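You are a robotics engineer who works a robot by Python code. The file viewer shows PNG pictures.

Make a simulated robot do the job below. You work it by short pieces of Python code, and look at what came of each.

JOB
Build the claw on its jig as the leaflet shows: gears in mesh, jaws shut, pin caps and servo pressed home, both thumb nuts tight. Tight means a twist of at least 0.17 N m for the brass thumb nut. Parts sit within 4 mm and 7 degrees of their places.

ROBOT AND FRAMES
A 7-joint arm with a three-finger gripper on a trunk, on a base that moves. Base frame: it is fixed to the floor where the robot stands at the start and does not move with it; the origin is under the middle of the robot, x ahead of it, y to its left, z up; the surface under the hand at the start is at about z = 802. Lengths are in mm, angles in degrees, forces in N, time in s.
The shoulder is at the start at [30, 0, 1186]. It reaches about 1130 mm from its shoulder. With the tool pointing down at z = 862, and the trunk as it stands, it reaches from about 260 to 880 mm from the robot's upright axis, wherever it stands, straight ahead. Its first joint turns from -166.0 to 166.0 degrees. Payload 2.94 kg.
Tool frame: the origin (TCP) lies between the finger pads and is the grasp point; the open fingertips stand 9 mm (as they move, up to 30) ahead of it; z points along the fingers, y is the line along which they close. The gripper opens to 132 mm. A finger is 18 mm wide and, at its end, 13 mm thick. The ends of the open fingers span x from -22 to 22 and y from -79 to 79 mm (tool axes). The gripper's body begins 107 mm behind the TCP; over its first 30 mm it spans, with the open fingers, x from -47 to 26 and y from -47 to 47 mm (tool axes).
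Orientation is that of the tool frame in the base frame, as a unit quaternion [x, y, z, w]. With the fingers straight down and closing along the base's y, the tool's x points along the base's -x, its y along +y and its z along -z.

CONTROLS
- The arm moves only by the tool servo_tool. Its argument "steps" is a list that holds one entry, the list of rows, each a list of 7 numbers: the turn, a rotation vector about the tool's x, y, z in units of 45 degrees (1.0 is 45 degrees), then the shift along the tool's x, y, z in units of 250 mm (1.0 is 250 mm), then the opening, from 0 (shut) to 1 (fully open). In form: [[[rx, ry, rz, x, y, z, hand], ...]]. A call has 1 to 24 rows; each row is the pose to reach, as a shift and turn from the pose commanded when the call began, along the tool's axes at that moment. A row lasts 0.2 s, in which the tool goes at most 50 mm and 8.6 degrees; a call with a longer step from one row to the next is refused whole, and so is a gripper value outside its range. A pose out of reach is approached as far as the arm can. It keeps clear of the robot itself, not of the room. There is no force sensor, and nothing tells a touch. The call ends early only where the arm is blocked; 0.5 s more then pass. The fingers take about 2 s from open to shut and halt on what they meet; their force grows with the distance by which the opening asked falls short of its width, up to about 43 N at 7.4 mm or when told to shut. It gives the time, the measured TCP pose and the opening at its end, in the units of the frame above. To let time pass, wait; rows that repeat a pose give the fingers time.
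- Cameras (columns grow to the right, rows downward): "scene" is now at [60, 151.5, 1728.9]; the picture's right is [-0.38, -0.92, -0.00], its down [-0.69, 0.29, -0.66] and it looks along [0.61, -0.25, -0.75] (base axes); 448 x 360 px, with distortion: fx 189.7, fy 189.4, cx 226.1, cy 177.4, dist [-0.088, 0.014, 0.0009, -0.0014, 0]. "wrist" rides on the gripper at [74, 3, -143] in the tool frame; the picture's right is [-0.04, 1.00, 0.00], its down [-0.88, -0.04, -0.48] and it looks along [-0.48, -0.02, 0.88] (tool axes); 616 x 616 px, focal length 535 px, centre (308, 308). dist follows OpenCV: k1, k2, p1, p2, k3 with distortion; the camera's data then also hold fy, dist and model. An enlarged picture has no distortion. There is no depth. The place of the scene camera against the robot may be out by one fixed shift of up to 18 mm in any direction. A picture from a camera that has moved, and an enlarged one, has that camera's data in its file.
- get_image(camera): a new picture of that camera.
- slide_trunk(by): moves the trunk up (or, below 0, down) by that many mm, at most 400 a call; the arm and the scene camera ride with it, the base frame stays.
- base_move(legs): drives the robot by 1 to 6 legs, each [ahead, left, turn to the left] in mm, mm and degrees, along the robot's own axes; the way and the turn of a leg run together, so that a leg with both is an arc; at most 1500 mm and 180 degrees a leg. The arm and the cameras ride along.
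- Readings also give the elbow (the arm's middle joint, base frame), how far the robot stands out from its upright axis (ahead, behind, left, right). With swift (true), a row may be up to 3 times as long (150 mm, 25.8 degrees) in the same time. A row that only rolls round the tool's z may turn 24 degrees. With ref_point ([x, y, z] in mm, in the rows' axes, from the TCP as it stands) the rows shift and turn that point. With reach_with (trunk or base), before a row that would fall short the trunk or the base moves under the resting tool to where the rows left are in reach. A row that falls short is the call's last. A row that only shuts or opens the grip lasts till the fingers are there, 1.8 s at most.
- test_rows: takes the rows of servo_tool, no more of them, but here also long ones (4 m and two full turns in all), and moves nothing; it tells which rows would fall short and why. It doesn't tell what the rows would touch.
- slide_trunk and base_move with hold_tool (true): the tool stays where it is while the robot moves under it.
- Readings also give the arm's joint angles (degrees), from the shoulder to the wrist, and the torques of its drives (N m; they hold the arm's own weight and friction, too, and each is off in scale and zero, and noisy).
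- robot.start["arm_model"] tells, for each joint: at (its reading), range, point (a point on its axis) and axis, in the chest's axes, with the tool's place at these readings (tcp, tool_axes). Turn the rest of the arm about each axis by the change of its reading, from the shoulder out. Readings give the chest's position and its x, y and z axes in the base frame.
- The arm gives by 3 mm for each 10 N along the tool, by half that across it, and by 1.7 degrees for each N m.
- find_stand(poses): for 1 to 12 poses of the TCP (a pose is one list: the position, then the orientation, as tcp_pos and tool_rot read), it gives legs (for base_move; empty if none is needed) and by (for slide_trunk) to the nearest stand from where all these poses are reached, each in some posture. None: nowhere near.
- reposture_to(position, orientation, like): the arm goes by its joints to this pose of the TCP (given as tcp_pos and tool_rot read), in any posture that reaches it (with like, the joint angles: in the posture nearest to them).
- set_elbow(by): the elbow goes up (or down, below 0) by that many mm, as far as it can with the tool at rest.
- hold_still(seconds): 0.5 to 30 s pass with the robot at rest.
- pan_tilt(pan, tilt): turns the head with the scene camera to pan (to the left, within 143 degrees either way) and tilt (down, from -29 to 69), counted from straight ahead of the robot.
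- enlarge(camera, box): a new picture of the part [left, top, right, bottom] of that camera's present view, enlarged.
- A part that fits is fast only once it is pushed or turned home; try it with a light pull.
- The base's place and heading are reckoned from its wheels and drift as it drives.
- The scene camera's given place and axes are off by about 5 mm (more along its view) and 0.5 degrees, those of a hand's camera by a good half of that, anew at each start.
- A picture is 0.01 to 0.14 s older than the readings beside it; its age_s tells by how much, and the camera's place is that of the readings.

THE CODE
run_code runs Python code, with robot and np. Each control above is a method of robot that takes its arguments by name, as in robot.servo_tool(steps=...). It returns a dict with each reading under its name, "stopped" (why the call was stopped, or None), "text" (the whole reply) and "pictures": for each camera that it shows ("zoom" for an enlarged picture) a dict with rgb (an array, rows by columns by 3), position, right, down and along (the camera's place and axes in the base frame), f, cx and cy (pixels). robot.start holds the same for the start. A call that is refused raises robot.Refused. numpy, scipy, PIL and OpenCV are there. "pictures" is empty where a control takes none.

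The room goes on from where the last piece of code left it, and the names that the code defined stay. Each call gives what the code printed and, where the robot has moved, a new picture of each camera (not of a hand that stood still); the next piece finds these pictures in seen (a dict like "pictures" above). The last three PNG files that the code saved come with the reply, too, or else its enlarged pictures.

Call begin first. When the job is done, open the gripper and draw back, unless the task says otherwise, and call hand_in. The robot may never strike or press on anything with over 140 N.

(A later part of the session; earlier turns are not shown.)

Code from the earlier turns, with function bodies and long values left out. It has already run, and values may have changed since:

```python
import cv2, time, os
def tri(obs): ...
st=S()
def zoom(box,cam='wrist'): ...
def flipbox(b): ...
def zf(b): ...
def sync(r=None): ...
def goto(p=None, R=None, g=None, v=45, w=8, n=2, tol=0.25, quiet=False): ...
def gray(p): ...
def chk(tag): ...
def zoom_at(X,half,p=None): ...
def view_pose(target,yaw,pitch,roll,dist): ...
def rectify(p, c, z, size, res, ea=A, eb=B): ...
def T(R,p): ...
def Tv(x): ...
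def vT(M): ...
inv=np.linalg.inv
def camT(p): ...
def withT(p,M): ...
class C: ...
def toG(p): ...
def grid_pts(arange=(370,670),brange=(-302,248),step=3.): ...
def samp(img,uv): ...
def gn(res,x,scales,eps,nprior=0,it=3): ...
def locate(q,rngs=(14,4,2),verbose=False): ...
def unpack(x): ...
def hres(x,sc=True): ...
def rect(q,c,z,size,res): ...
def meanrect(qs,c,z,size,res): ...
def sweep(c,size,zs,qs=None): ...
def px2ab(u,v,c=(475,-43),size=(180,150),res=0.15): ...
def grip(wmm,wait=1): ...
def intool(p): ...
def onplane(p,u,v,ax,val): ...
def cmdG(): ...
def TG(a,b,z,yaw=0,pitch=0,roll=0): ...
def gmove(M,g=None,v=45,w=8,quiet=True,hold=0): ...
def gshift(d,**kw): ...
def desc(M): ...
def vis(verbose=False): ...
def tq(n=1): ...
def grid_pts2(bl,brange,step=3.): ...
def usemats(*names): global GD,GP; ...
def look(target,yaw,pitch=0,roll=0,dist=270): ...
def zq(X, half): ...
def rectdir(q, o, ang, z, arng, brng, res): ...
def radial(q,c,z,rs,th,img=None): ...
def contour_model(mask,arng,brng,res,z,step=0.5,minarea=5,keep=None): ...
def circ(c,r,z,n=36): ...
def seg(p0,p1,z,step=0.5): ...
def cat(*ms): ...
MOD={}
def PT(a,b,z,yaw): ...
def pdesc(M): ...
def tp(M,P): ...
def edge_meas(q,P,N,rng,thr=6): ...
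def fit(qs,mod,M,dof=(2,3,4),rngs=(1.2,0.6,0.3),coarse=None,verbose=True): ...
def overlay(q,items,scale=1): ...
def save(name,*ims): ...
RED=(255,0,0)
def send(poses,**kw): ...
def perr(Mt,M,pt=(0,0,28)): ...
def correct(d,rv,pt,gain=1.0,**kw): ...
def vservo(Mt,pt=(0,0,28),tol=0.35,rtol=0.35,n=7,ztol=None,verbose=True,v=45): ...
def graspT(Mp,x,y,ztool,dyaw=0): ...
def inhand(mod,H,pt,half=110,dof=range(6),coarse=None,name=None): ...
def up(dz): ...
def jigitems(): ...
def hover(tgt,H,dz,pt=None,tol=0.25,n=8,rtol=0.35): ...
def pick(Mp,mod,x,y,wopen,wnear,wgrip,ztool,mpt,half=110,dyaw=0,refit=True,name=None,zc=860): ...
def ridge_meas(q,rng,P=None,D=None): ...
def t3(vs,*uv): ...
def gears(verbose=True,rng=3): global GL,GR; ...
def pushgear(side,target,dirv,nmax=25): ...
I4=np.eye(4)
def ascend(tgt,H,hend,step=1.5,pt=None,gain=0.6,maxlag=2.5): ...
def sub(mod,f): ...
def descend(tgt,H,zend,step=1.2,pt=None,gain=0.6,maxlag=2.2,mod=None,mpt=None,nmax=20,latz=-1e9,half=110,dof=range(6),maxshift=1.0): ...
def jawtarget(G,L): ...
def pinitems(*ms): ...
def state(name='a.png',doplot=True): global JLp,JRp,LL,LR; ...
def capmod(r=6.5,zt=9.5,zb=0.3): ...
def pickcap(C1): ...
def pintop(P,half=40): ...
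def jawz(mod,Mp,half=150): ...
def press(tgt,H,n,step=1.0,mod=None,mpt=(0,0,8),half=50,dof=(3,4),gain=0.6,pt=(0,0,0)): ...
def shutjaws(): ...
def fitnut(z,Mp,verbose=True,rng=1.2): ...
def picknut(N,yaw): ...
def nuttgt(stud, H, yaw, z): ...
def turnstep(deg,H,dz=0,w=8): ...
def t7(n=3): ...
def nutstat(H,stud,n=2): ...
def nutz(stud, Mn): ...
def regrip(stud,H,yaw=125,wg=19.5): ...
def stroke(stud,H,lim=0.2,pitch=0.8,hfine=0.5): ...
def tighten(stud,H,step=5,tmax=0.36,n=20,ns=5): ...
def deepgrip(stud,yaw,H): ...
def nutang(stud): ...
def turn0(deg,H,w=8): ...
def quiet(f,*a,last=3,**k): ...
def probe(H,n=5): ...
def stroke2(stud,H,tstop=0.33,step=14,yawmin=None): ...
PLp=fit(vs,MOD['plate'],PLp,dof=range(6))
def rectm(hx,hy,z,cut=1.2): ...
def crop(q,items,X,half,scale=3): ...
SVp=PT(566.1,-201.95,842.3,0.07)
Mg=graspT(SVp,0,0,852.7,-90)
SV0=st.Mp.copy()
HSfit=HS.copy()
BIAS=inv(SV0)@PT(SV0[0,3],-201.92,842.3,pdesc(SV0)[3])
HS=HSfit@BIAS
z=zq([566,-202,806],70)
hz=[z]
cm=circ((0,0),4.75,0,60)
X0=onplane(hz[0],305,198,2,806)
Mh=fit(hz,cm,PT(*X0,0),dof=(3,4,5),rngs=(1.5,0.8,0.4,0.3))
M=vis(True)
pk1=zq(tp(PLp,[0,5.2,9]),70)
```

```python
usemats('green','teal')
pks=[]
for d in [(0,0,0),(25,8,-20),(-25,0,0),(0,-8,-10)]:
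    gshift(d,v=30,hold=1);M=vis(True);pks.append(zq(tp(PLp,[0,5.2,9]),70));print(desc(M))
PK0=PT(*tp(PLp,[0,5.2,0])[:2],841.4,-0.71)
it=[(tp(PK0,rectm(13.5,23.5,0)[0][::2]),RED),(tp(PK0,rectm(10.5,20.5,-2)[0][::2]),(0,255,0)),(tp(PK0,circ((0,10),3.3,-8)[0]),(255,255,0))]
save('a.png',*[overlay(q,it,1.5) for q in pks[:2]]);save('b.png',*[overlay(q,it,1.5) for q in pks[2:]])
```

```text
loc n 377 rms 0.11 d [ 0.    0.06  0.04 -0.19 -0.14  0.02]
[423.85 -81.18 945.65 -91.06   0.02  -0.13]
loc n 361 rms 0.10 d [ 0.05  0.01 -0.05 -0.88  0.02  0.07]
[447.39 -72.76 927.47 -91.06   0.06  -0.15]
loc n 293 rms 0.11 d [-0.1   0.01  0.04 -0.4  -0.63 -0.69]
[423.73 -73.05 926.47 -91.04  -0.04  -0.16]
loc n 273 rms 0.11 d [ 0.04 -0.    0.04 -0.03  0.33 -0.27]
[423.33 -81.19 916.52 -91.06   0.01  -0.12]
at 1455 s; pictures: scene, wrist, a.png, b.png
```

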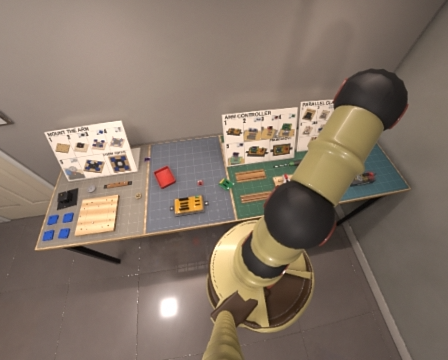

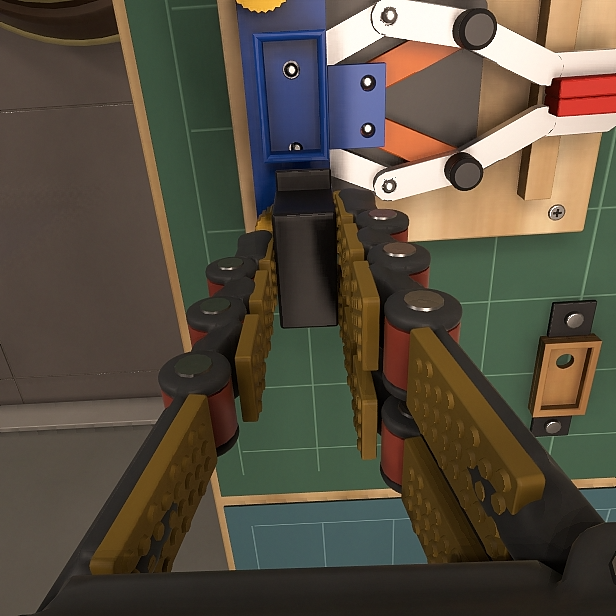

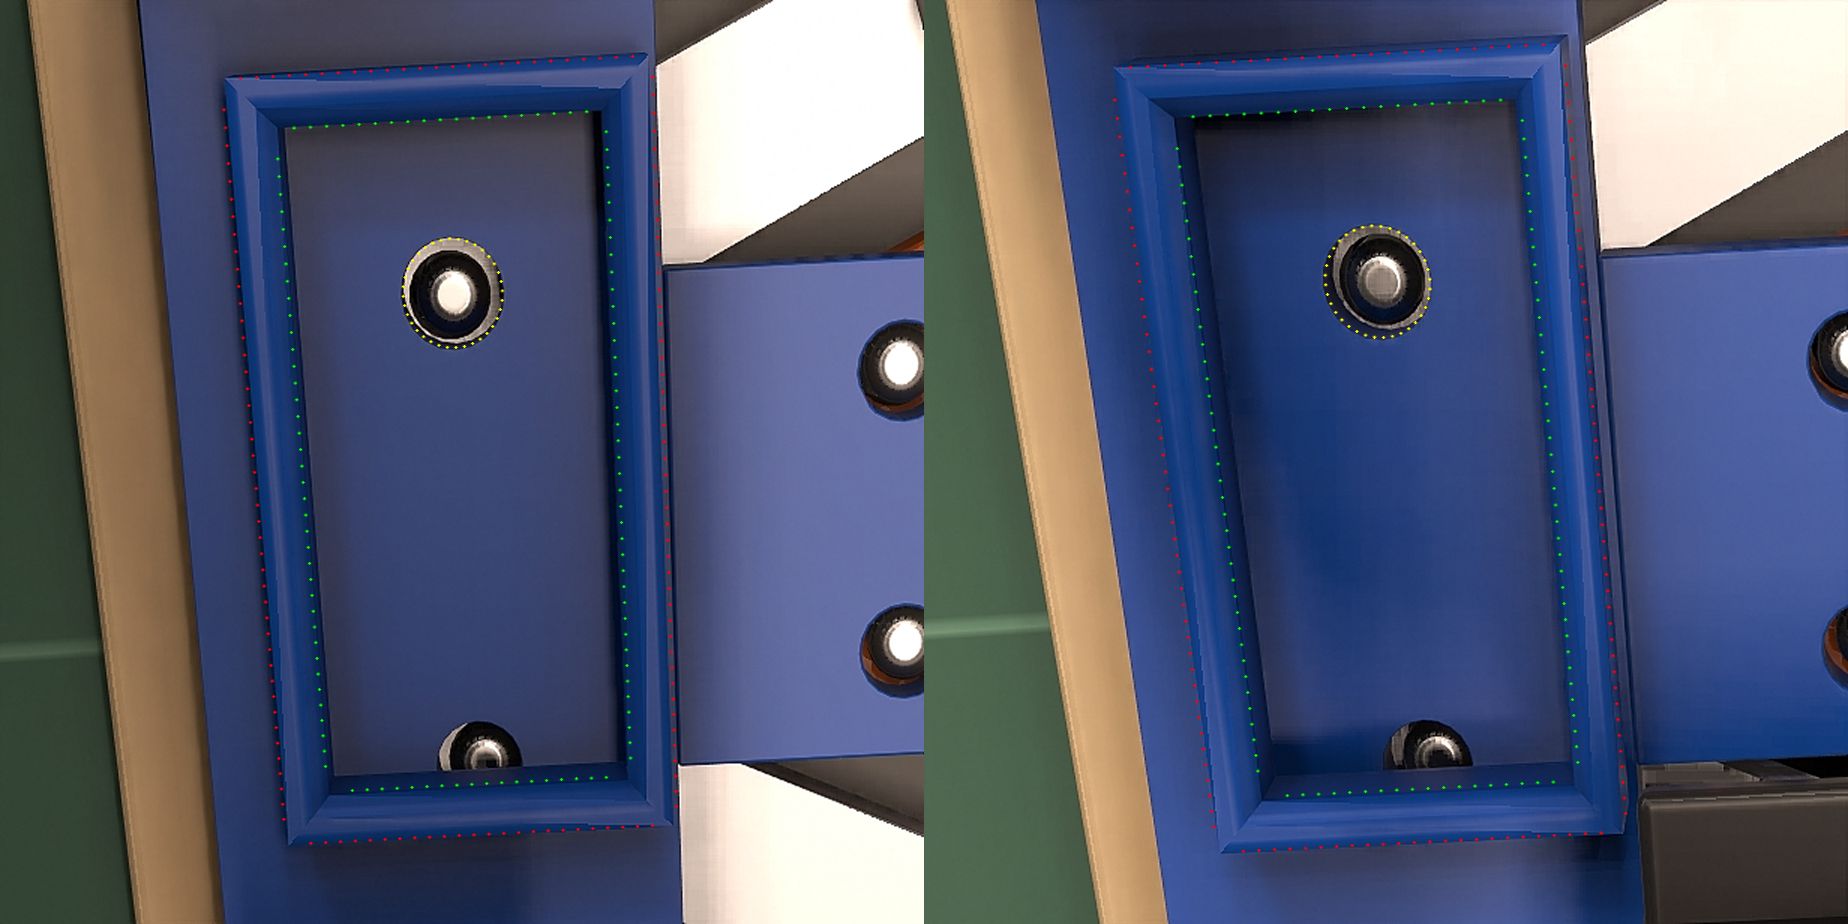

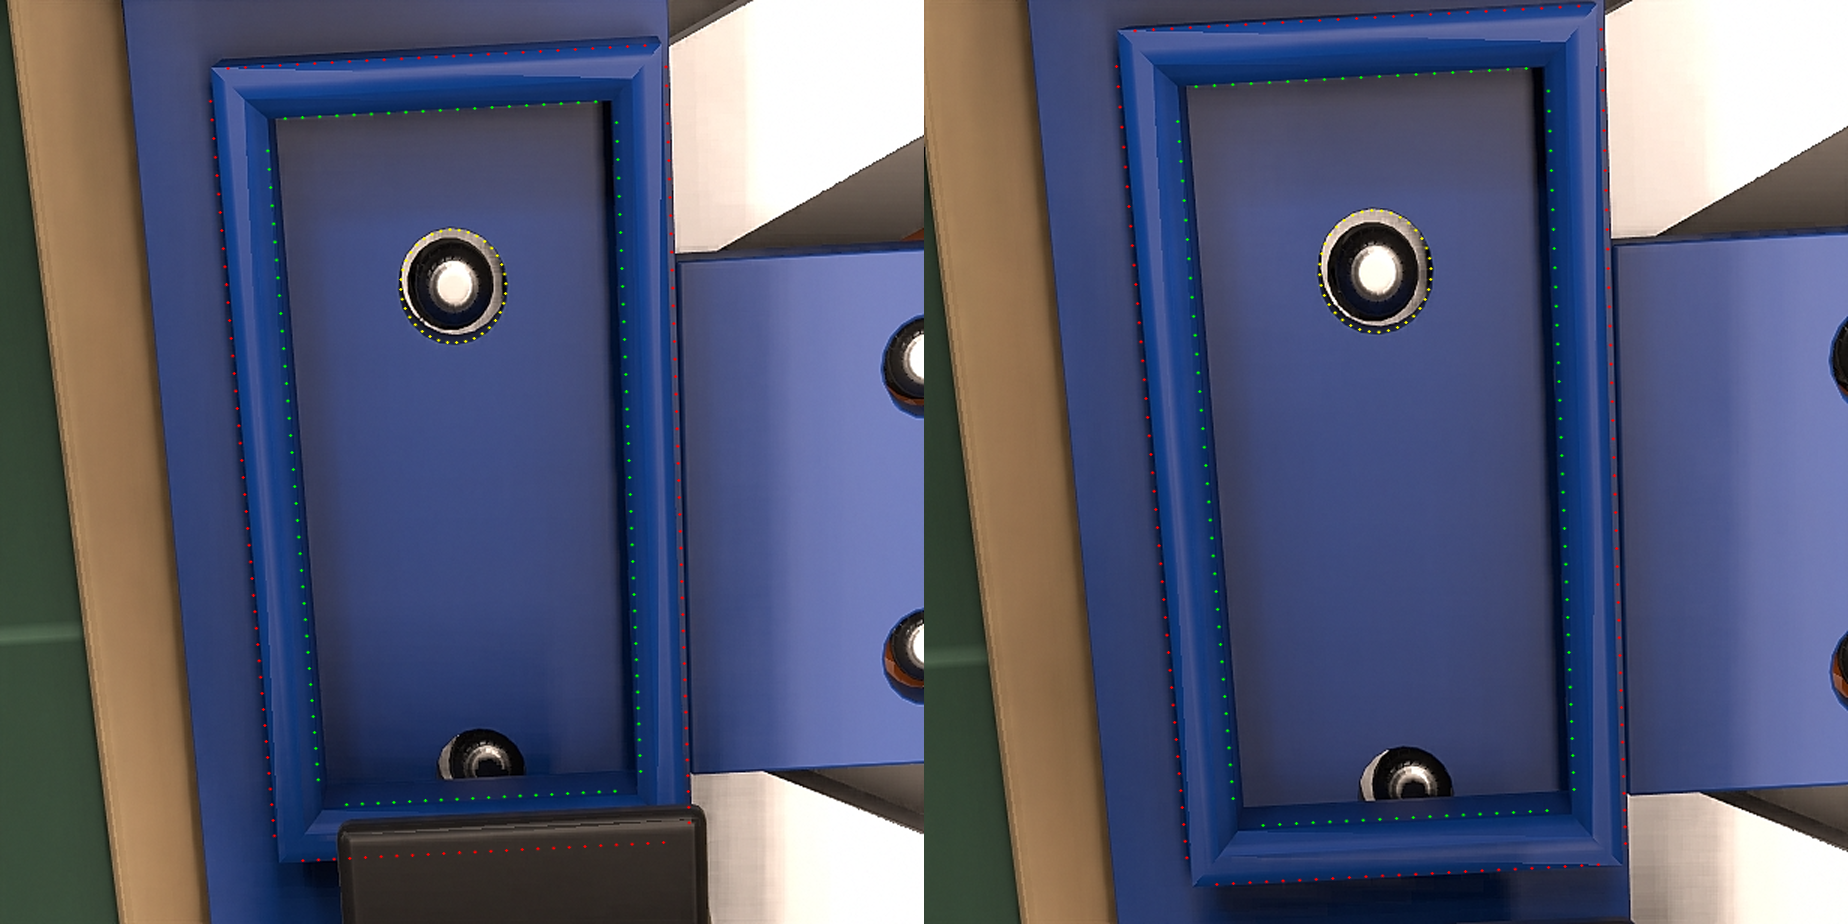

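```python
pm=cat(rectm(13.15,23.4,0),circ((0,10),3.35,-8,60))
PK=fit([pks[0],pks[3]],pm,PK0,dof=(2,3,4),rngs=(0.6,0.4,0.3))
pm2=rectm(10.15,20.4,-2)
PKb=fit(pks[:1]+pks[3:],cat(seg((-10.15,18),(-10.15,-18),-2),seg((10.15,-18),(10.15,18),-2),seg((8,20.4),(-8,20.4),-2),circ((0,10),3.35,-8,60)),PK0,dof=(2,3,4),rngs=(0.4,0.3))
print(pdesc(PK0))
H2=inhand(MOD['servoP'],HSfit,[0,5,-10],half=120,dof=range(6))
HS=H2@BIAS;HSfit=H2;print(pdesc(HS))
STG=PT((PK[0,3]+PKb[0,3])/2,(PK[1,3]+PKb[1,3])/2,868.5,-0.71);print(pdesc(STG))
gmove(up(30)@STG@inv(HS),v=25,hold=1);hover(STG,HS,30,pt=(0,0,-35),tol=0.6,n=3)
gshift([0,0,-12],v=10);hover(STG,HS,17,pt=(0,0,-35),tol=0.3,n=6,rtol=0.25)
z=zq(tp(st.M@HS,[0,12,-20]),110);save('a.png',z['rgb'])
```

```text
fit [421.   -36.38 841.4   -0.49   0.     0.  ] inl 276/660
fit [421.24 -36.36 841.4   -0.56   0.     0.  ] inl 301/472
[421.08 -36.51 841.4   -0.71   0.    -0.  ]
fit [423.56 -80.79 905.92  -1.03   0.22  -1.38] inl 183/270
in hand [ 0.43  0.22 10.59 89.97 -1.5   0.26]
[ 1.    0.22 10.62 89.97 -0.13  0.39]
[421.12 -36.37 868.5   -0.71   0.    -0.  ]
servo it 2 err [ 0.01 -0.13  0.3 ] [ 0.11  0.29 -0.12] at [420.59 -37.12 908.82 -90.62   0.67  -0.25] n 234
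servo it 6 err [ 0.16 -0.74 -0.19] [ 0.06 -0.03  0.01] at [420.69 -36.55 896.32 -90.75   0.36  -0.2 ] n 226
at 1461 s; pictures: scene, wrist, a.png
```

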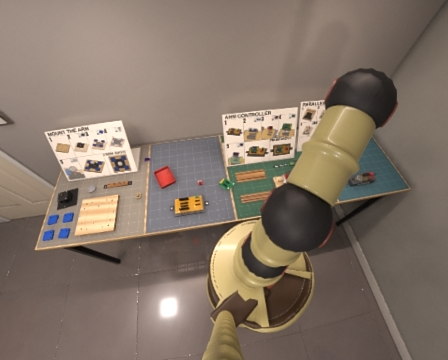

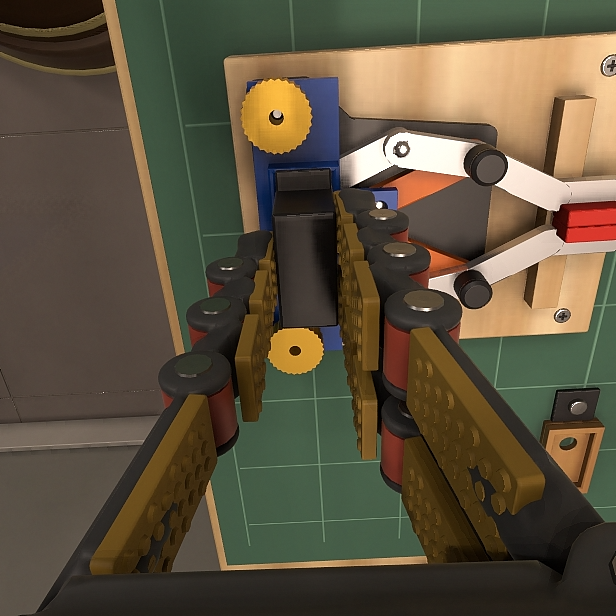

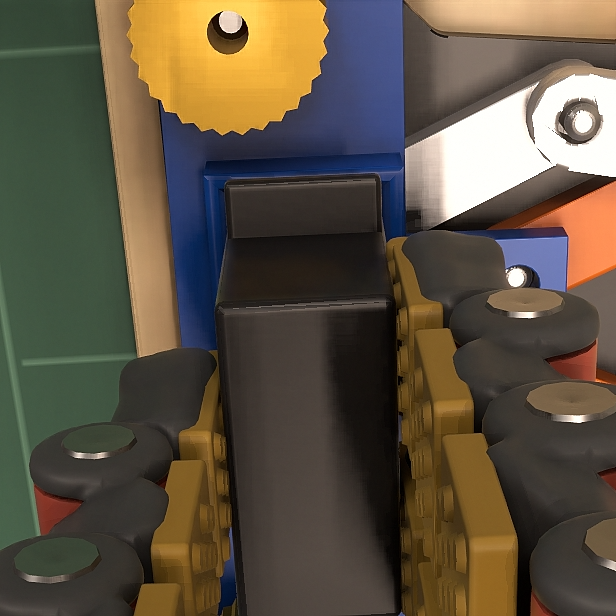

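```python
descend(STG,HS,10,step=2,pt=(0,0,-35))
hover(STG,HS,10,pt=(0,0,-35),tol=0.35,n=4,rtol=0.3)
ok=descend(STG,HS,-1,step=1.2,pt=(0,0,-35),maxlag=2.0)
H2=inhand(MOD['servoP'],HSfit,[0,5,-10],half=120,dof=range(6),name='a.png')
```

```text
h 15.20 lat [0.07 0.44] lag 0.01  [-21.35 -17.95  -7.32  -0.47]
h 13.57 lat [-0.11  0.47] lag 0.38  [-21.55 -18.22  -7.53  -0.44]
h 10.88 lat [0.54 0.54] lag -0.31  [-20.93 -17.9   -7.85  -0.52]
h 10.09 lat [-0.06 -0.16] lag -0.22  [-20.49 -18.48  -7.92  -0.38]
servo it 0 err [-0.06 -0.16 -0.09] [ 0.04 -0.09 -0.18] at [420.95 -37.15 889.22 -90.56   0.3   -0.18] n 222
h 9.28 lat [-0.38  0.08] lag 0.40  [-21.33 -17.81  -7.55  -0.5 ]
h 7.68 lat [ 0.31 -0.07] lag -0.01  [-21.47 -18.94  -8.04  -0.46]
h 6.24 lat [-0.16 -0.06] lag -0.24  [-21.61 -18.91  -8.02  -0.56]
h 5.75 lat [-0.17 -0.05] lag 0.47  [-21.18 -18.69  -8.65  -0.81]
h 5.10 lat [-0.19 -0.05] lag 1.02  [-20.82 -18.65  -8.24  -0.83]
h 3.24 lat [-0.2  -0.04] lag 0.36  [-21.82 -19.02  -8.13  -0.73]
h 2.62 lat [-0.2  -0.05] lag 0.94  [-20.99 -18.74  -8.73  -0.96]
h 1.89 lat [ 0.14 -0.39] lag 1.40  [-20.57 -17.46  -6.93  -0.65]
h 1.89 lat [ 0.14 -0.39] lag 2.60  [-19.19 -17.46  -7.65  -0.74]
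resistance
fit [421.14 -37.06 869.47  -0.4   -0.05  -0.16] inl 179/270
in hand [-0.04  0.17 11.55 89.84 -0.21  0.01]
at 1468 s; pictures: scene, wrist, a.png
```

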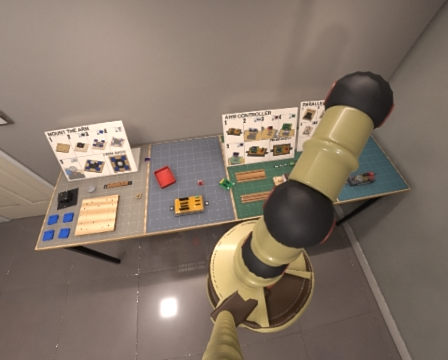

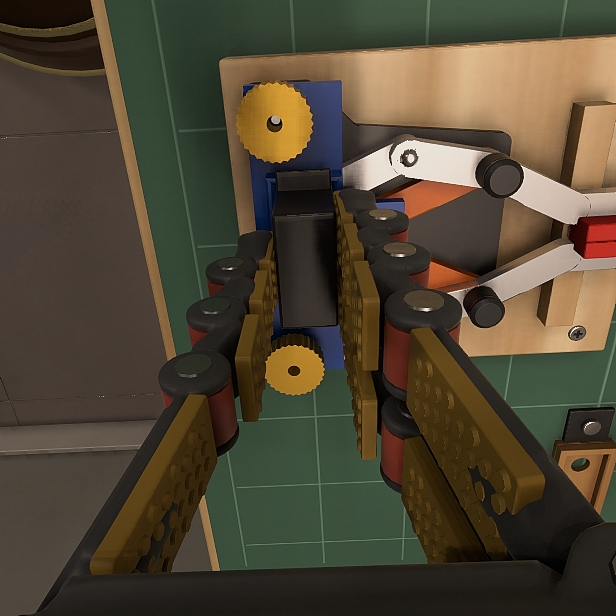

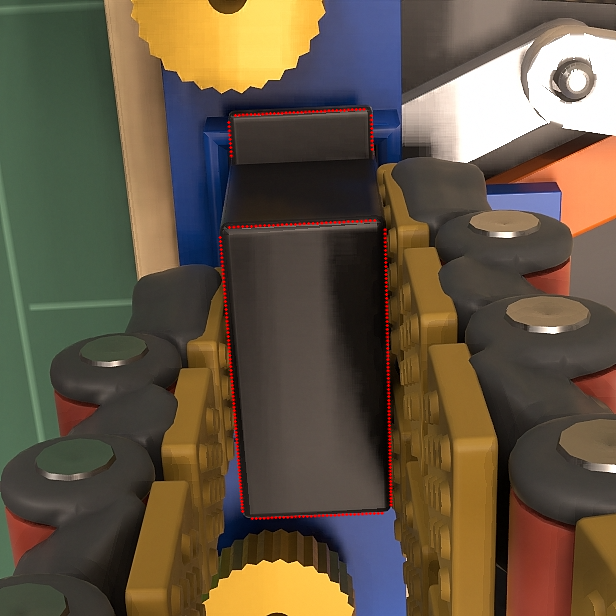

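```python
c0=press(STG,HS,8,step=1.0,pt=(0,0,-35),gain=0.0)
z=zq(tp(st.M@HS,[0,5,-10]),120);save('a.png',overlay(z,[(tp(st.M@HSfit,MOD['servoP'][0]),RED)]))
```

```text
cmd 1.0 h 1.88 lat [ 0.13 -0.39]  [-17.83 -16.42  -7.47  -0.92]
cmd 2.0 h 1.88 lat [ 0.13 -0.39]  [-17.09 -16.24  -7.3   -1.21]
cmd 3.0 h 1.87 lat [ 0.12 -0.39]  [-16.2  -15.42  -7.71  -1.47]
cmd 4.0 h 1.87 lat [ 0.12 -0.39]  [-15.29 -13.38  -5.95  -1.7 ]
cmd 5.0 h 1.86 lat [ 0.11 -0.39]  [-14.27 -13.09  -6.87  -1.94]
cmd 6.0 h 1.87 lat [ 0.11 -0.38]  [-12.32 -11.88  -5.75  -1.5 ]
cmd 7.0 h 1.87 lat [ 0.11 -0.38]  [-13.15 -11.73  -5.36  -1.68]
cmd 8.0 h 1.86 lat [ 0.11 -0.37]  [-11.97 -11.5   -5.41  -1.73]
at 1472 s; pictures: scene, wrist, a.png
```

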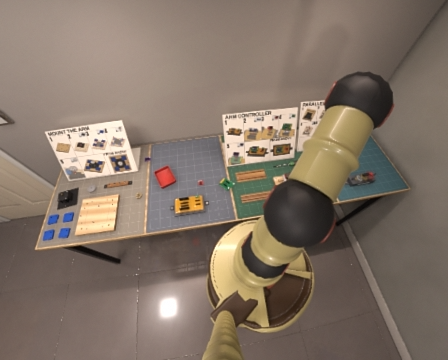

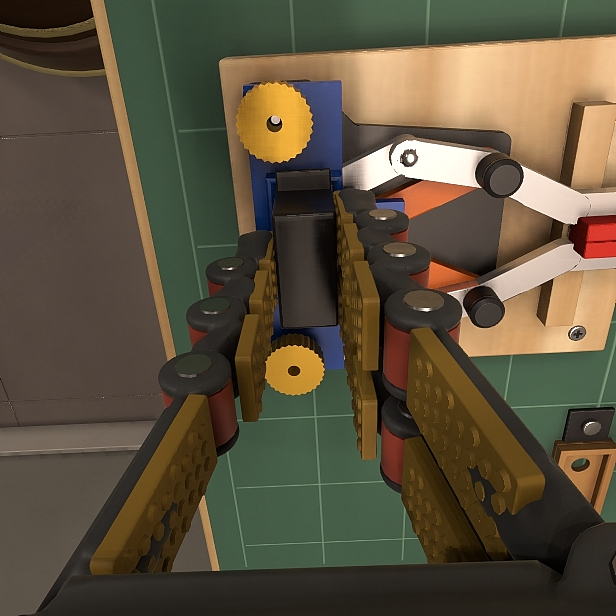

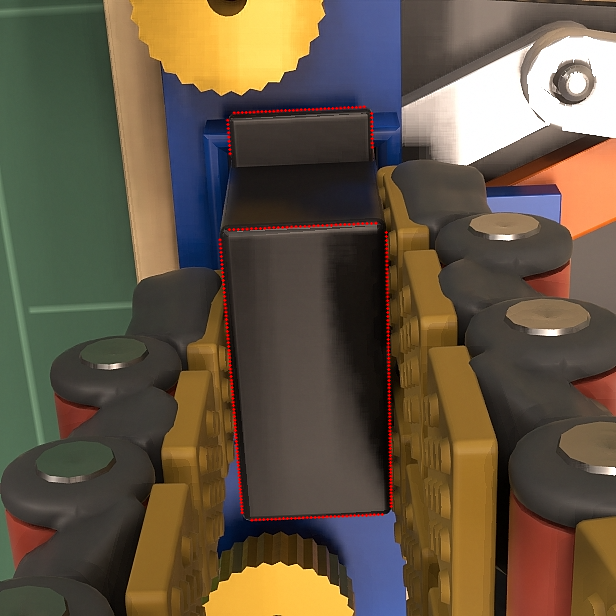

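```python
gshift([0,0,8],v=5,hold=1)
for i in range(6):
    gshift([0,0,1.0],hold=1);M=vis();d,rv=perr(STG@inv(HS),M,tp(HS,(0,0,-35)))
    print('cmd rel. to zero force %.1f h %.2f lat %s'%(i+1-2.6,-d[2],d[:2]),tq()[[1,2,3,5]])
    if -d[2]>2.8: break
z=zq(tp(st.M@HS,[0,5,-10]),120);save('a.png',overlay(z,[(tp(st.M@HSfit,MOD['servoP'][0]),RED)]))
```

```text
cmd rel. to zero force -1.6 h 1.88 lat [ 0.11 -0.37] [-20.93 -17.01  -6.48  -0.38]
cmd rel. to zero force -0.6 h 1.88 lat [ 0.12 -0.37] [-19.98 -16.88  -5.84  -0.19]
cmd rel. to zero force 0.4 h 1.89 lat [ 0.12 -0.37] [-21.12 -17.93  -6.68  -0.01]
cmd rel. to zero force 1.4 h 1.89 lat [ 0.11 -0.37] [-23.6  -20.69  -8.29  -0.05]
cmd rel. to zero force 2.4 h 5.78 lat [-0.21 -0.13] [-21.06 -18.3   -7.55  -0.44]
at 1476 s; pictures: scene, wrist, a.png
```

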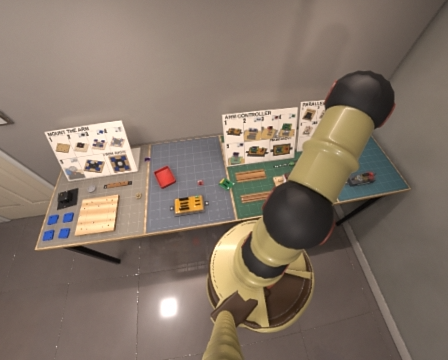

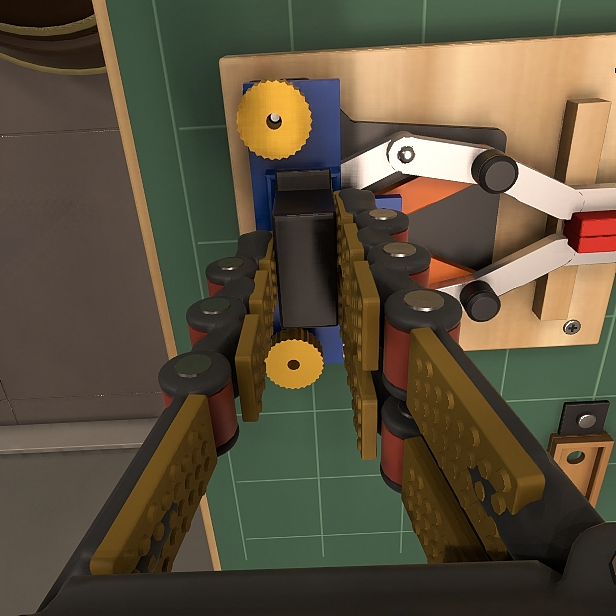

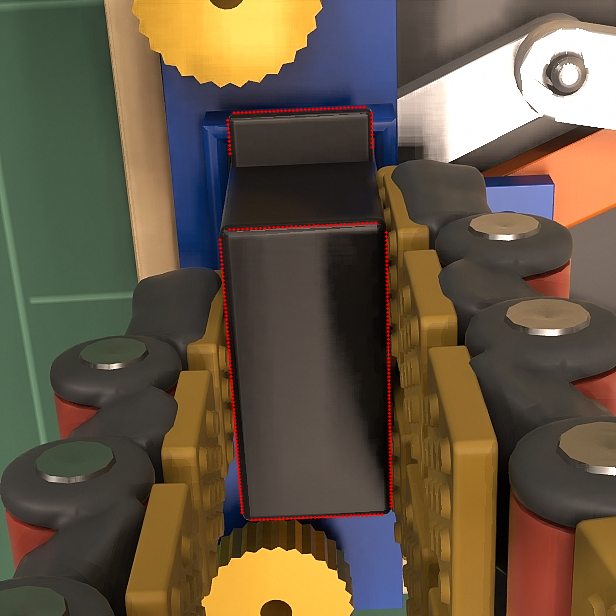

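```python
def big(q,u,v,h=70,s=6):
    im=q['rgb'][v-h:v+h,u-h:u+h];im=cv2.resize(im,None,fx=s,fy=s,interpolation=cv2.INTER_CUBIC)
    return np.clip(im.astype(float)*1.3,0,255)
for r in (4.9,5.0,5.1,5.4,5.5):
    for z0 in (805,808):
        X0=onplane(hz[0],305,198,2,z0)
        Mh=fit(hz,circ((0,0),r,0,60),PT(*X0,0),dof=(3,4,5),rngs=(0.3,0.2))
# floor corner seen in both views (+a,-b corner) and chamfer foot
save('a.png',big(hz[0],420,520,50,6),big(hz[1],410,510,50,6))
save('b.png',big(hz[0],305,198,70,5),big(hz[1],313,207,70,5))
```

```text
fit [ 566.12 -191.97  804.91    0.      0.      0.  ] inl 38/120
fit [ 566.2  -191.84  807.62    0.      0.      0.  ] inl 33/120
fit [ 566.17 -192.05  805.34    0.      0.      0.  ] inl 63/120
fit [ 566.17 -192.03  806.      0.      0.      0.  ] inl 78/120
fit [ 566.2  -192.02  805.38    0.      0.      0.  ] inl 51/120
fit [ 566.13 -191.89  806.49    0.      0.      0.  ] inl 40/120
fit [ 566.13 -192.04  804.18    0.      0.      0.  ] inl 21/120
fit [ 566.18 -191.88  808.07    0.      0.      0.  ] inl 16/120
fit [ 566.05 -192.08  805.96    0.      0.      0.  ] inl 22/120
fit [ 565.99 -191.53  810.03    0.      0.      0.  ] inl 7/120
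at 1476 s; pictures: a.png, b.png
```

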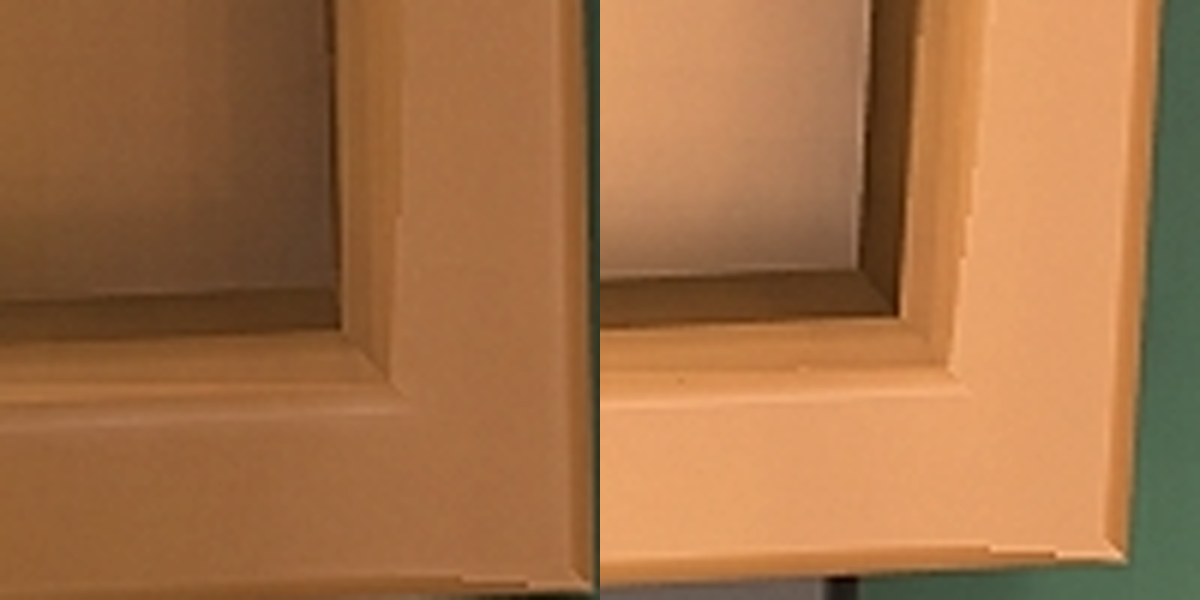

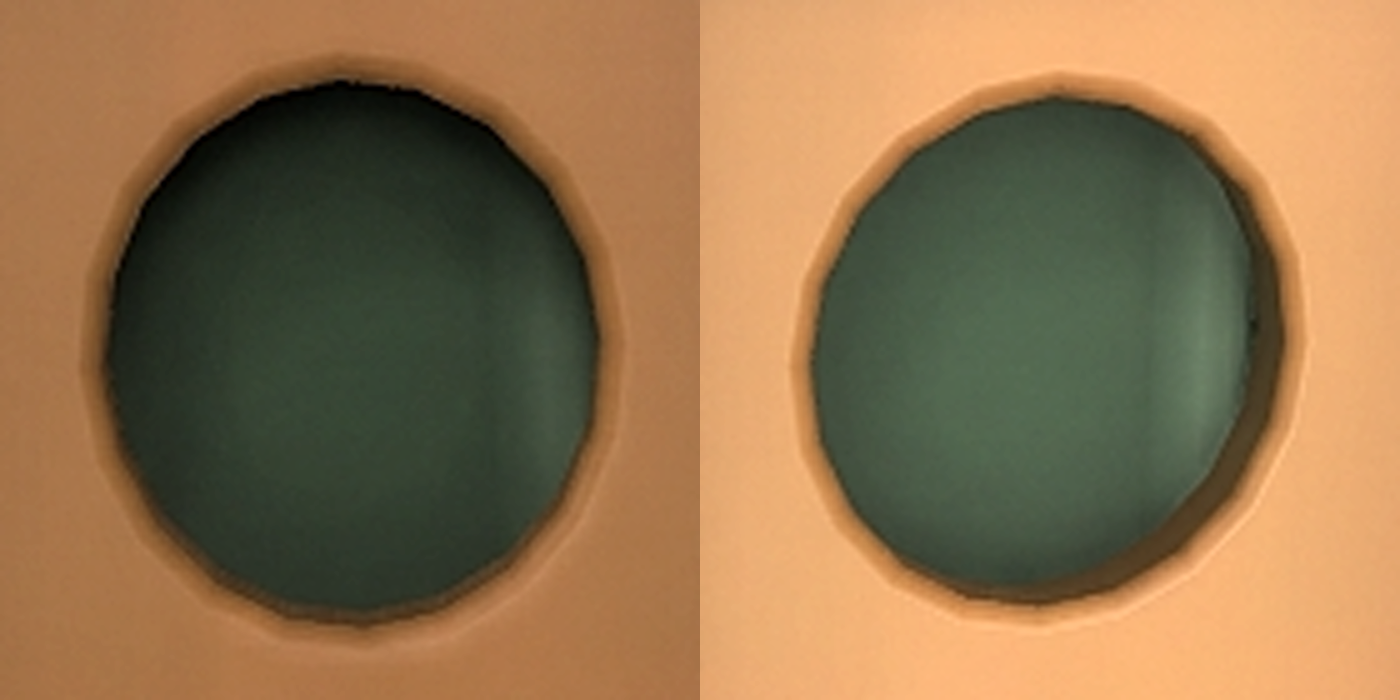

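```python
print(tri([(hz[0],370+335/6,470+285/6),(hz[1],360+262/6,460+268/6)]))
PTB=tp(HS,(0,0,-35))
def lagnow():
    M=vis();d,rv=perr(STG@inv(HS),M,PTB);return -d[2],d[:2],rv,tp(M,PTB)[2]-tp(cmdG(),PTB)[2]
h,lat,rv,lag0=lagnow();print(h,lat,rv,lag0)
for i in range(22):
    gshift(np.r_[lat*0.4 if i<3 else [0,0],-0.8],hold=1)
    h,lat,rv,lag=lagnow();print('h %.2f lat %s rv %s lag %.2f'%(h,lat,rv,lag-lag0),tq()[[1,2,3,5]])
    if lag-lag0>11: break
```

```text
(array([ 577.35, -223.4 ,  806.52]), [0.0, 0.0])
5.783179297841002 [-0.21 -0.13] [ 0.06 -0.03 -0.14] -2.3835097096870186
h 3.94 lat [ 0.19 -0.05] rv [-0.02 -0.09 -0.15] lag -1.04 [-20.91 -18.54  -7.98  -0.44]
h 3.19 lat [-0.01 -0.05] rv [-0.02 -0.08 -0.15] lag -0.99 [-21.3  -18.46  -7.69  -0.69]
h 2.41 lat [-0.2  -0.04] rv [-0.03 -0.09 -0.14] lag -0.97 [-21.33 -18.56  -7.83  -0.68]
h 1.64 lat [ 0.37 -0.03] rv [-0.02 -0.04 -0.16] lag -0.94 [-21.73 -18.41  -7.15  -0.51]
h 1.63 lat [ 0.48 -0.03] rv [-0.03  0.02 -0.15] lag -0.16 [-20.81 -17.4   -6.73  -0.33]
h 1.58 lat [ 0.51 -0.03] rv [-0.05 -0.11 -0.13] lag 0.60 [-18.86 -16.69  -6.92  -0.55]
h 1.55 lat [ 0.49 -0.02] rv [-0.06 -0.16 -0.14] lag 1.37 [-18.03 -16.31  -7.05  -0.81]
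h 1.55 lat [ 0.47 -0.01] rv [-0.07 -0.19 -0.15] lag 2.17 [-16.97 -15.42  -7.22  -1.15]
h 1.54 lat [ 0.45 -0.  ] rv [-0.08 -0.21 -0.16] lag 2.96 [-16.26 -15.02  -6.91  -1.42]
h 1.54 lat [0.42 0.01] rv [-0.09 -0.25 -0.17] lag 3.76 [-16.56 -14.74  -7.23  -1.47]
h 1.53 lat [0.39 0.03] rv [-0.09 -0.24 -0.17] lag 4.55 [-16.05 -14.58  -6.86  -1.4 ]
h 1.52 lat [0.36 0.03] rv [-0.08 -0.23 -0.17] lag 5.34 [-15.24 -13.71  -6.57  -1.55]
h 1.52 lat [0.32 0.04] rv [-0.08 -0.23 -0.17] lag 6.13 [-13.99 -13.02  -6.55  -1.83]
h 1.51 lat [0.28 0.05] rv [-0.08 -0.22 -0.17] lag 6.93 [-14.02 -12.75  -6.19  -1.76]
h 1.50 lat [0.25 0.05] rv [-0.08 -0.21 -0.17] lag 7.72 [-13.14 -12.55  -6.83  -1.81]
h 1.50 lat [0.21 0.06] rv [-0.08 -0.22 -0.16] lag 8.52 [-12.41 -11.52  -6.16  -2.  ]
h 1.50 lat [0.17 0.06] rv [-0.08 -0.21 -0.16] lag 9.31 [-10.57 -10.96  -6.02  -2.07]
h 1.48 lat [0.12 0.07] rv [-0.07 -0.2  -0.16] lag 10.10 [-11.69 -10.95  -5.57  -2.04]
h 1.48 lat [0.08 0.08] rv [-0.07 -0.19 -0.16] lag 10.89 [-10.41 -10.26  -5.53  -2.05]
h 1.47 lat [0.04 0.09] rv [-0.06 -0.19 -0.16] lag 11.68 [-9.35 -9.17 -5.32 -2.38]
at 1486 s; pictures: scene, wrist
```

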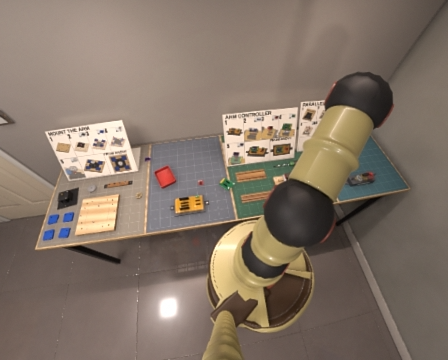

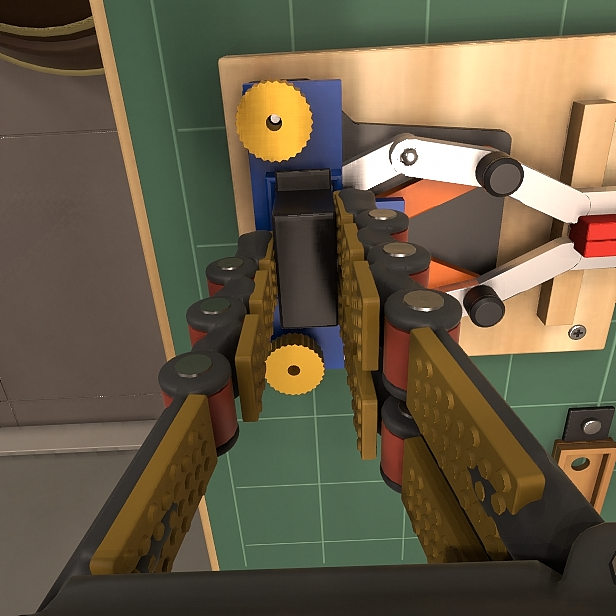

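```python
robot.hold_still(seconds=0.6)
gshift([0,0,10.68],v=6,hold=1)
h,lat,rv,lag=lagnow();print('h %.2f lat %s rv %s lag %.2f'%(h,lat,rv,lag-lag0),tq()[[1,2,3,5]])
h00=h
for i in range(7):
    gshift([0,0,0.5],hold=1)
    h,lat,rv,lag=lagnow();print('h %.2f lat %s rv %s lag %.2f'%(h,lat,rv,lag-lag0),tq()[[1,2,3,5]])
    if h>h00+0.6 or lag-lag0<-1.9: break
```

```text
h 1.53 lat [-0.04  0.07] rv [-0.05 -0.18 -0.17] lag 1.07 [-18.84 -15.41  -5.8   -0.61]
h 1.57 lat [-0.02  0.03] rv [-0.04 -0.02 -0.16] lag 0.60 [-19.8  -16.35  -6.07  -0.45]
h 1.59 lat [0.04 0.01] rv [-0.04  0.02 -0.15] lag 0.12 [-20.17 -18.13  -7.62  -0.33]
h 1.60 lat [ 0.38 -0.  ] rv [-0.03 -0.03 -0.16] lag -0.37 [-20.86 -17.64  -6.75  -0.41]
h 1.59 lat [0.46 0.01] rv [-0.03  0.   -0.14] lag -0.87 [-20.48 -17.22  -6.26  -0.31]
h 1.57 lat [0.46 0.01] rv [-0.04 -0.1  -0.14] lag -1.39 [-19.93 -17.57  -7.18  -0.48]
h 1.71 lat [0.32 0.01] rv [-0.03 -0.1  -0.16] lag -1.75 [-21.75 -18.11  -7.46  -0.65]
h 1.82 lat [0.23 0.02] rv [-0.02 -0.07 -0.16] lag -2.14 [-21.53 -18.74  -7.92  -0.48]
at 1491 s; pictures: scene, wrist
```

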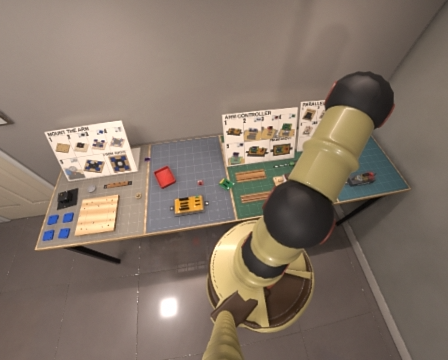

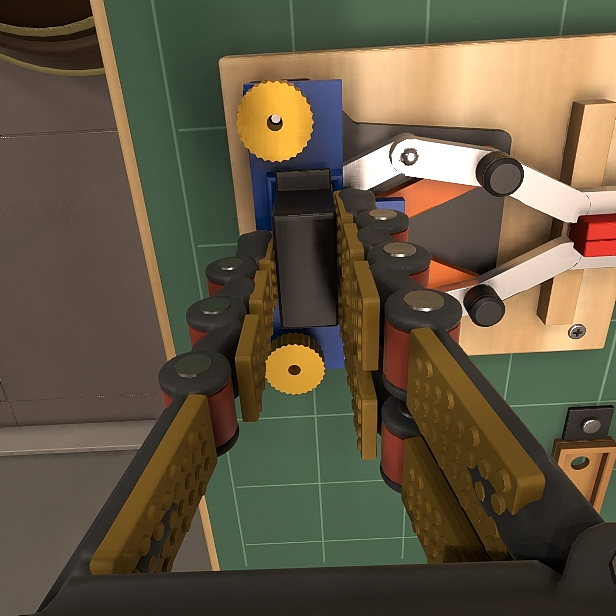

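```python
ims=[zq(tp(STG,[0,22,-25]),52)['rgb']]
for i in range(5):
    gshift([0,0,0.5],hold=1)
    h,lat,rv,lag=lagnow();print('h %.2f lat %s rv %s lag %.2f'%(h,lat,rv,lag-lag0),tq()[[1,2,3,5]])
    if h>h00+1.2 or lag-lag0<-3.2: break
ims.append(zq(tp(STG,[0,22,-25]),52)['rgb']);save('a.png',*ims)
```

```text
h 2.58 lat [0.36 0.02] rv [-0.02 -0.08 -0.16] lag -1.88 [-21.11 -18.84  -7.81  -0.53]
h 3.93 lat [-0.05  0.02] rv [-0.03 -0.07 -0.15] lag -1.03 [-21.47 -18.38  -7.74  -0.62]
at 1492 s; pictures: scene, wrist, a.png
```

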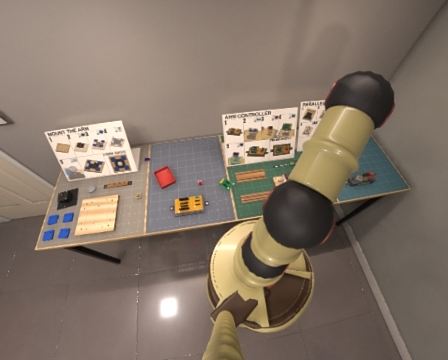

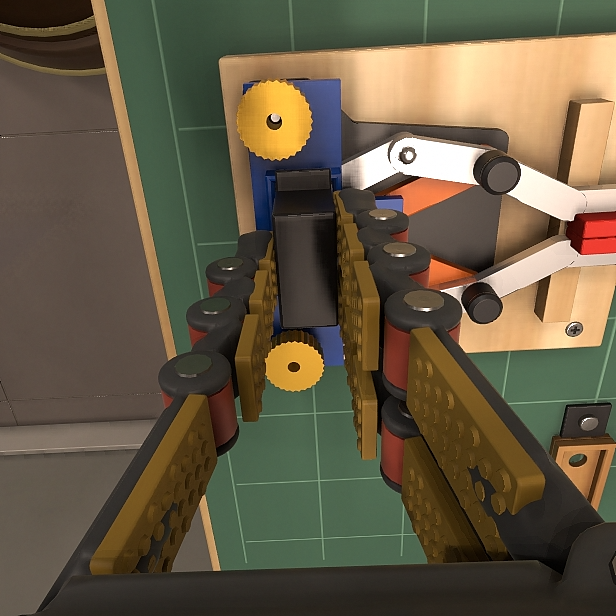

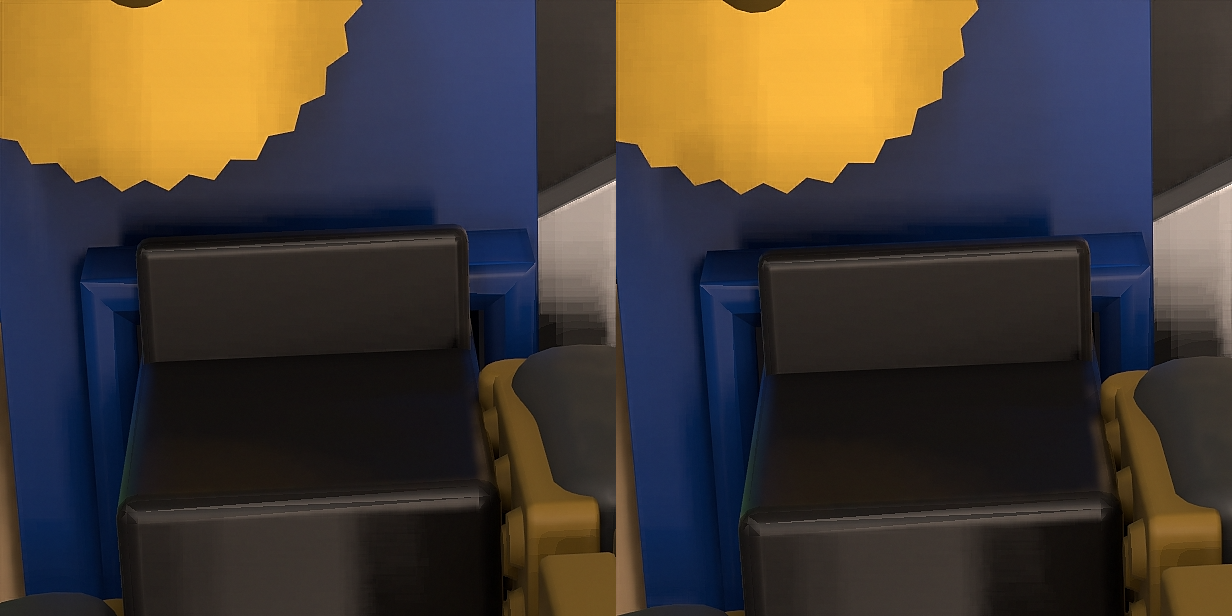

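```python
STG0=STG.copy()
STG2=T(np.eye(3),[-0.14,0.39,0])@STG
ascend(STG2,HS,14,step=2.0,pt=(0,0,-35))
gshift([0,0,8],v=10,hold=2);robot.hold_still(seconds=1.0)
H2=inhand(MOD['servoP'],HSfit,[0,5,-10],half=120,dof=range(6))
descend(STG2,HS,10,step=3,pt=(0,0,-35))
hover(STG2,HS,10,pt=(0,0,-35),tol=0.3,n=5,rtol=0.3)
h,lat,rv,lag0=lagnow()
for i in range(22):
    gshift(np.r_[(lat-[0.14,-0.39])*0.5 if h>2.2 else [0,0],-1.0],hold=1)
    h,lat,rv,lag=lagnow();print('h %.2f lat %s rv %s lag %.2f'%(h,lat,rv,lag-lag0),tq()[[1,2,3,5]])
    if lag-lag0>7: break
```

```text
h 5.56 lat [ 0.23 -0.22] lag -0.37 [-20.41 -18.65  -7.75  -0.41]
h 7.41 lat [-0.2   0.16] lag -0.52 [-21.48 -18.77  -7.27  -0.36]
h 9.31 lat [ 0.46 -0.81] lag -0.62 [-20.93 -18.62  -7.9   -0.35]
h 11.05 lat [ 0.11 -0.45] lag -0.88 [-21.47 -18.6   -7.33  -0.35]
h 13.63 lat [-0.06  0.9 ] lag -0.30 [-21.   -18.35  -7.07  -0.37]
h 16.26 lat [0.44 0.15] lag 0.33 [-20.44 -18.48  -8.35  -0.35]
fit [420.3  -36.23 891.04  -0.29  -0.35  -0.15] inl 182/270
in hand [-0.16  0.19 11.87 89.72 -0.33 -0.03]
h 20.66 lat [-0.2  -0.01] lag -0.13  [-21.21 -18.38  -7.51  -0.49]
h 17.74 lat [-0.38 -0.  ] lag -0.04  [-21.63 -18.42  -7.6   -0.46]
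h 14.80 lat [0.44 0.27] lag 0.02  [-21.53 -18.4   -7.44  -0.52]
h 12.06 lat [-0.04  0.42] lag 0.28  [-20.49 -18.2   -7.68  -0.47]
h 10.00 lat [-0.26  0.55] lag 0.28  [-20.66 -18.39  -8.03  -0.4 ]
servo it 5 err [ 0.38 -0.56 -0.01] [-0.2   0.1   0.07] at [420.21 -36.54 889.13 -90.82   0.49   0.06] n 220
h 9.28 lat [0.35 0.14] rv [-0.18  0.1   0.04] lag 0.27 [-20.53 -18.4   -7.71  -0.36]
h 8.41 lat [-0.22 -0.47] rv [-0.15  0.1   0.05] lag 0.41 [-21.02 -18.41  -7.85  -0.31]
h 6.49 lat [-0.33 -0.23] rv [-0.19  0.06  0.05] lag -0.52 [-21.52 -18.47  -7.8   -0.5 ]
h 5.86 lat [ 0.25 -0.12] rv [-0.16  0.13  0.04] lag -0.15 [-21.17 -18.3   -7.3   -0.41]
h 4.94 lat [0.05 0.04] rv [-0.19  0.09  0.05] lag -0.07 [-21.61 -18.5   -7.46  -0.41]
h 3.18 lat [-0.31 -0.66] rv [-0.14  0.08  0.06] lag -0.82 [-21.39 -18.03  -7.06  -0.32]
h 2.48 lat [ 0.3  -0.67] rv [-0.15  0.12  0.04] lag -0.52 [-21.05 -18.36  -7.06  -0.5 ]
h 1.65 lat [ 0.34 -0.66] rv [-0.18  0.1   0.05] lag -0.36 [-20.64 -18.21  -7.61  -0.24]
h 1.87 lat [ 0.1  -0.32] rv [-0.05 -0.16  0.05] lag 0.87 [-19.98 -16.4   -5.21   0.2 ]
h 1.86 lat [ 0.11 -0.32] rv [-0.09 -0.14  0.06] lag 1.85 [-18.63 -16.06  -5.81  -0.05]
h 1.86 lat [ 0.11 -0.32] rv [-0.1  -0.14  0.06] lag 2.85 [-17.7  -15.63  -5.79  -0.25]
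h 1.85 lat [ 0.1  -0.32] rv [-0.1  -0.13  0.06] lag 3.85 [-16.54 -14.57  -5.75  -0.49]
h 1.85 lat [ 0.1  -0.32] rv [-0.11 -0.14  0.05] lag 4.84 [-15.72 -13.91  -5.96  -0.67]
h 1.85 lat [ 0.09 -0.32] rv [-0.12 -0.14  0.05] lag 5.84 [-14.5  -13.33  -5.79  -0.8 ]
h 1.84 lat [ 0.09 -0.31] rv [-0.13 -0.15  0.05] lag 6.84 [-13.46 -12.43  -5.85  -1.04]
h 1.85 lat [ 0.08 -0.31] rv [-0.14 -0.19  0.04] lag 7.84 [-13.56 -12.57  -6.24  -1.62]
at 1513 s; pictures: scene, wrist, 3684_zoom.png
```

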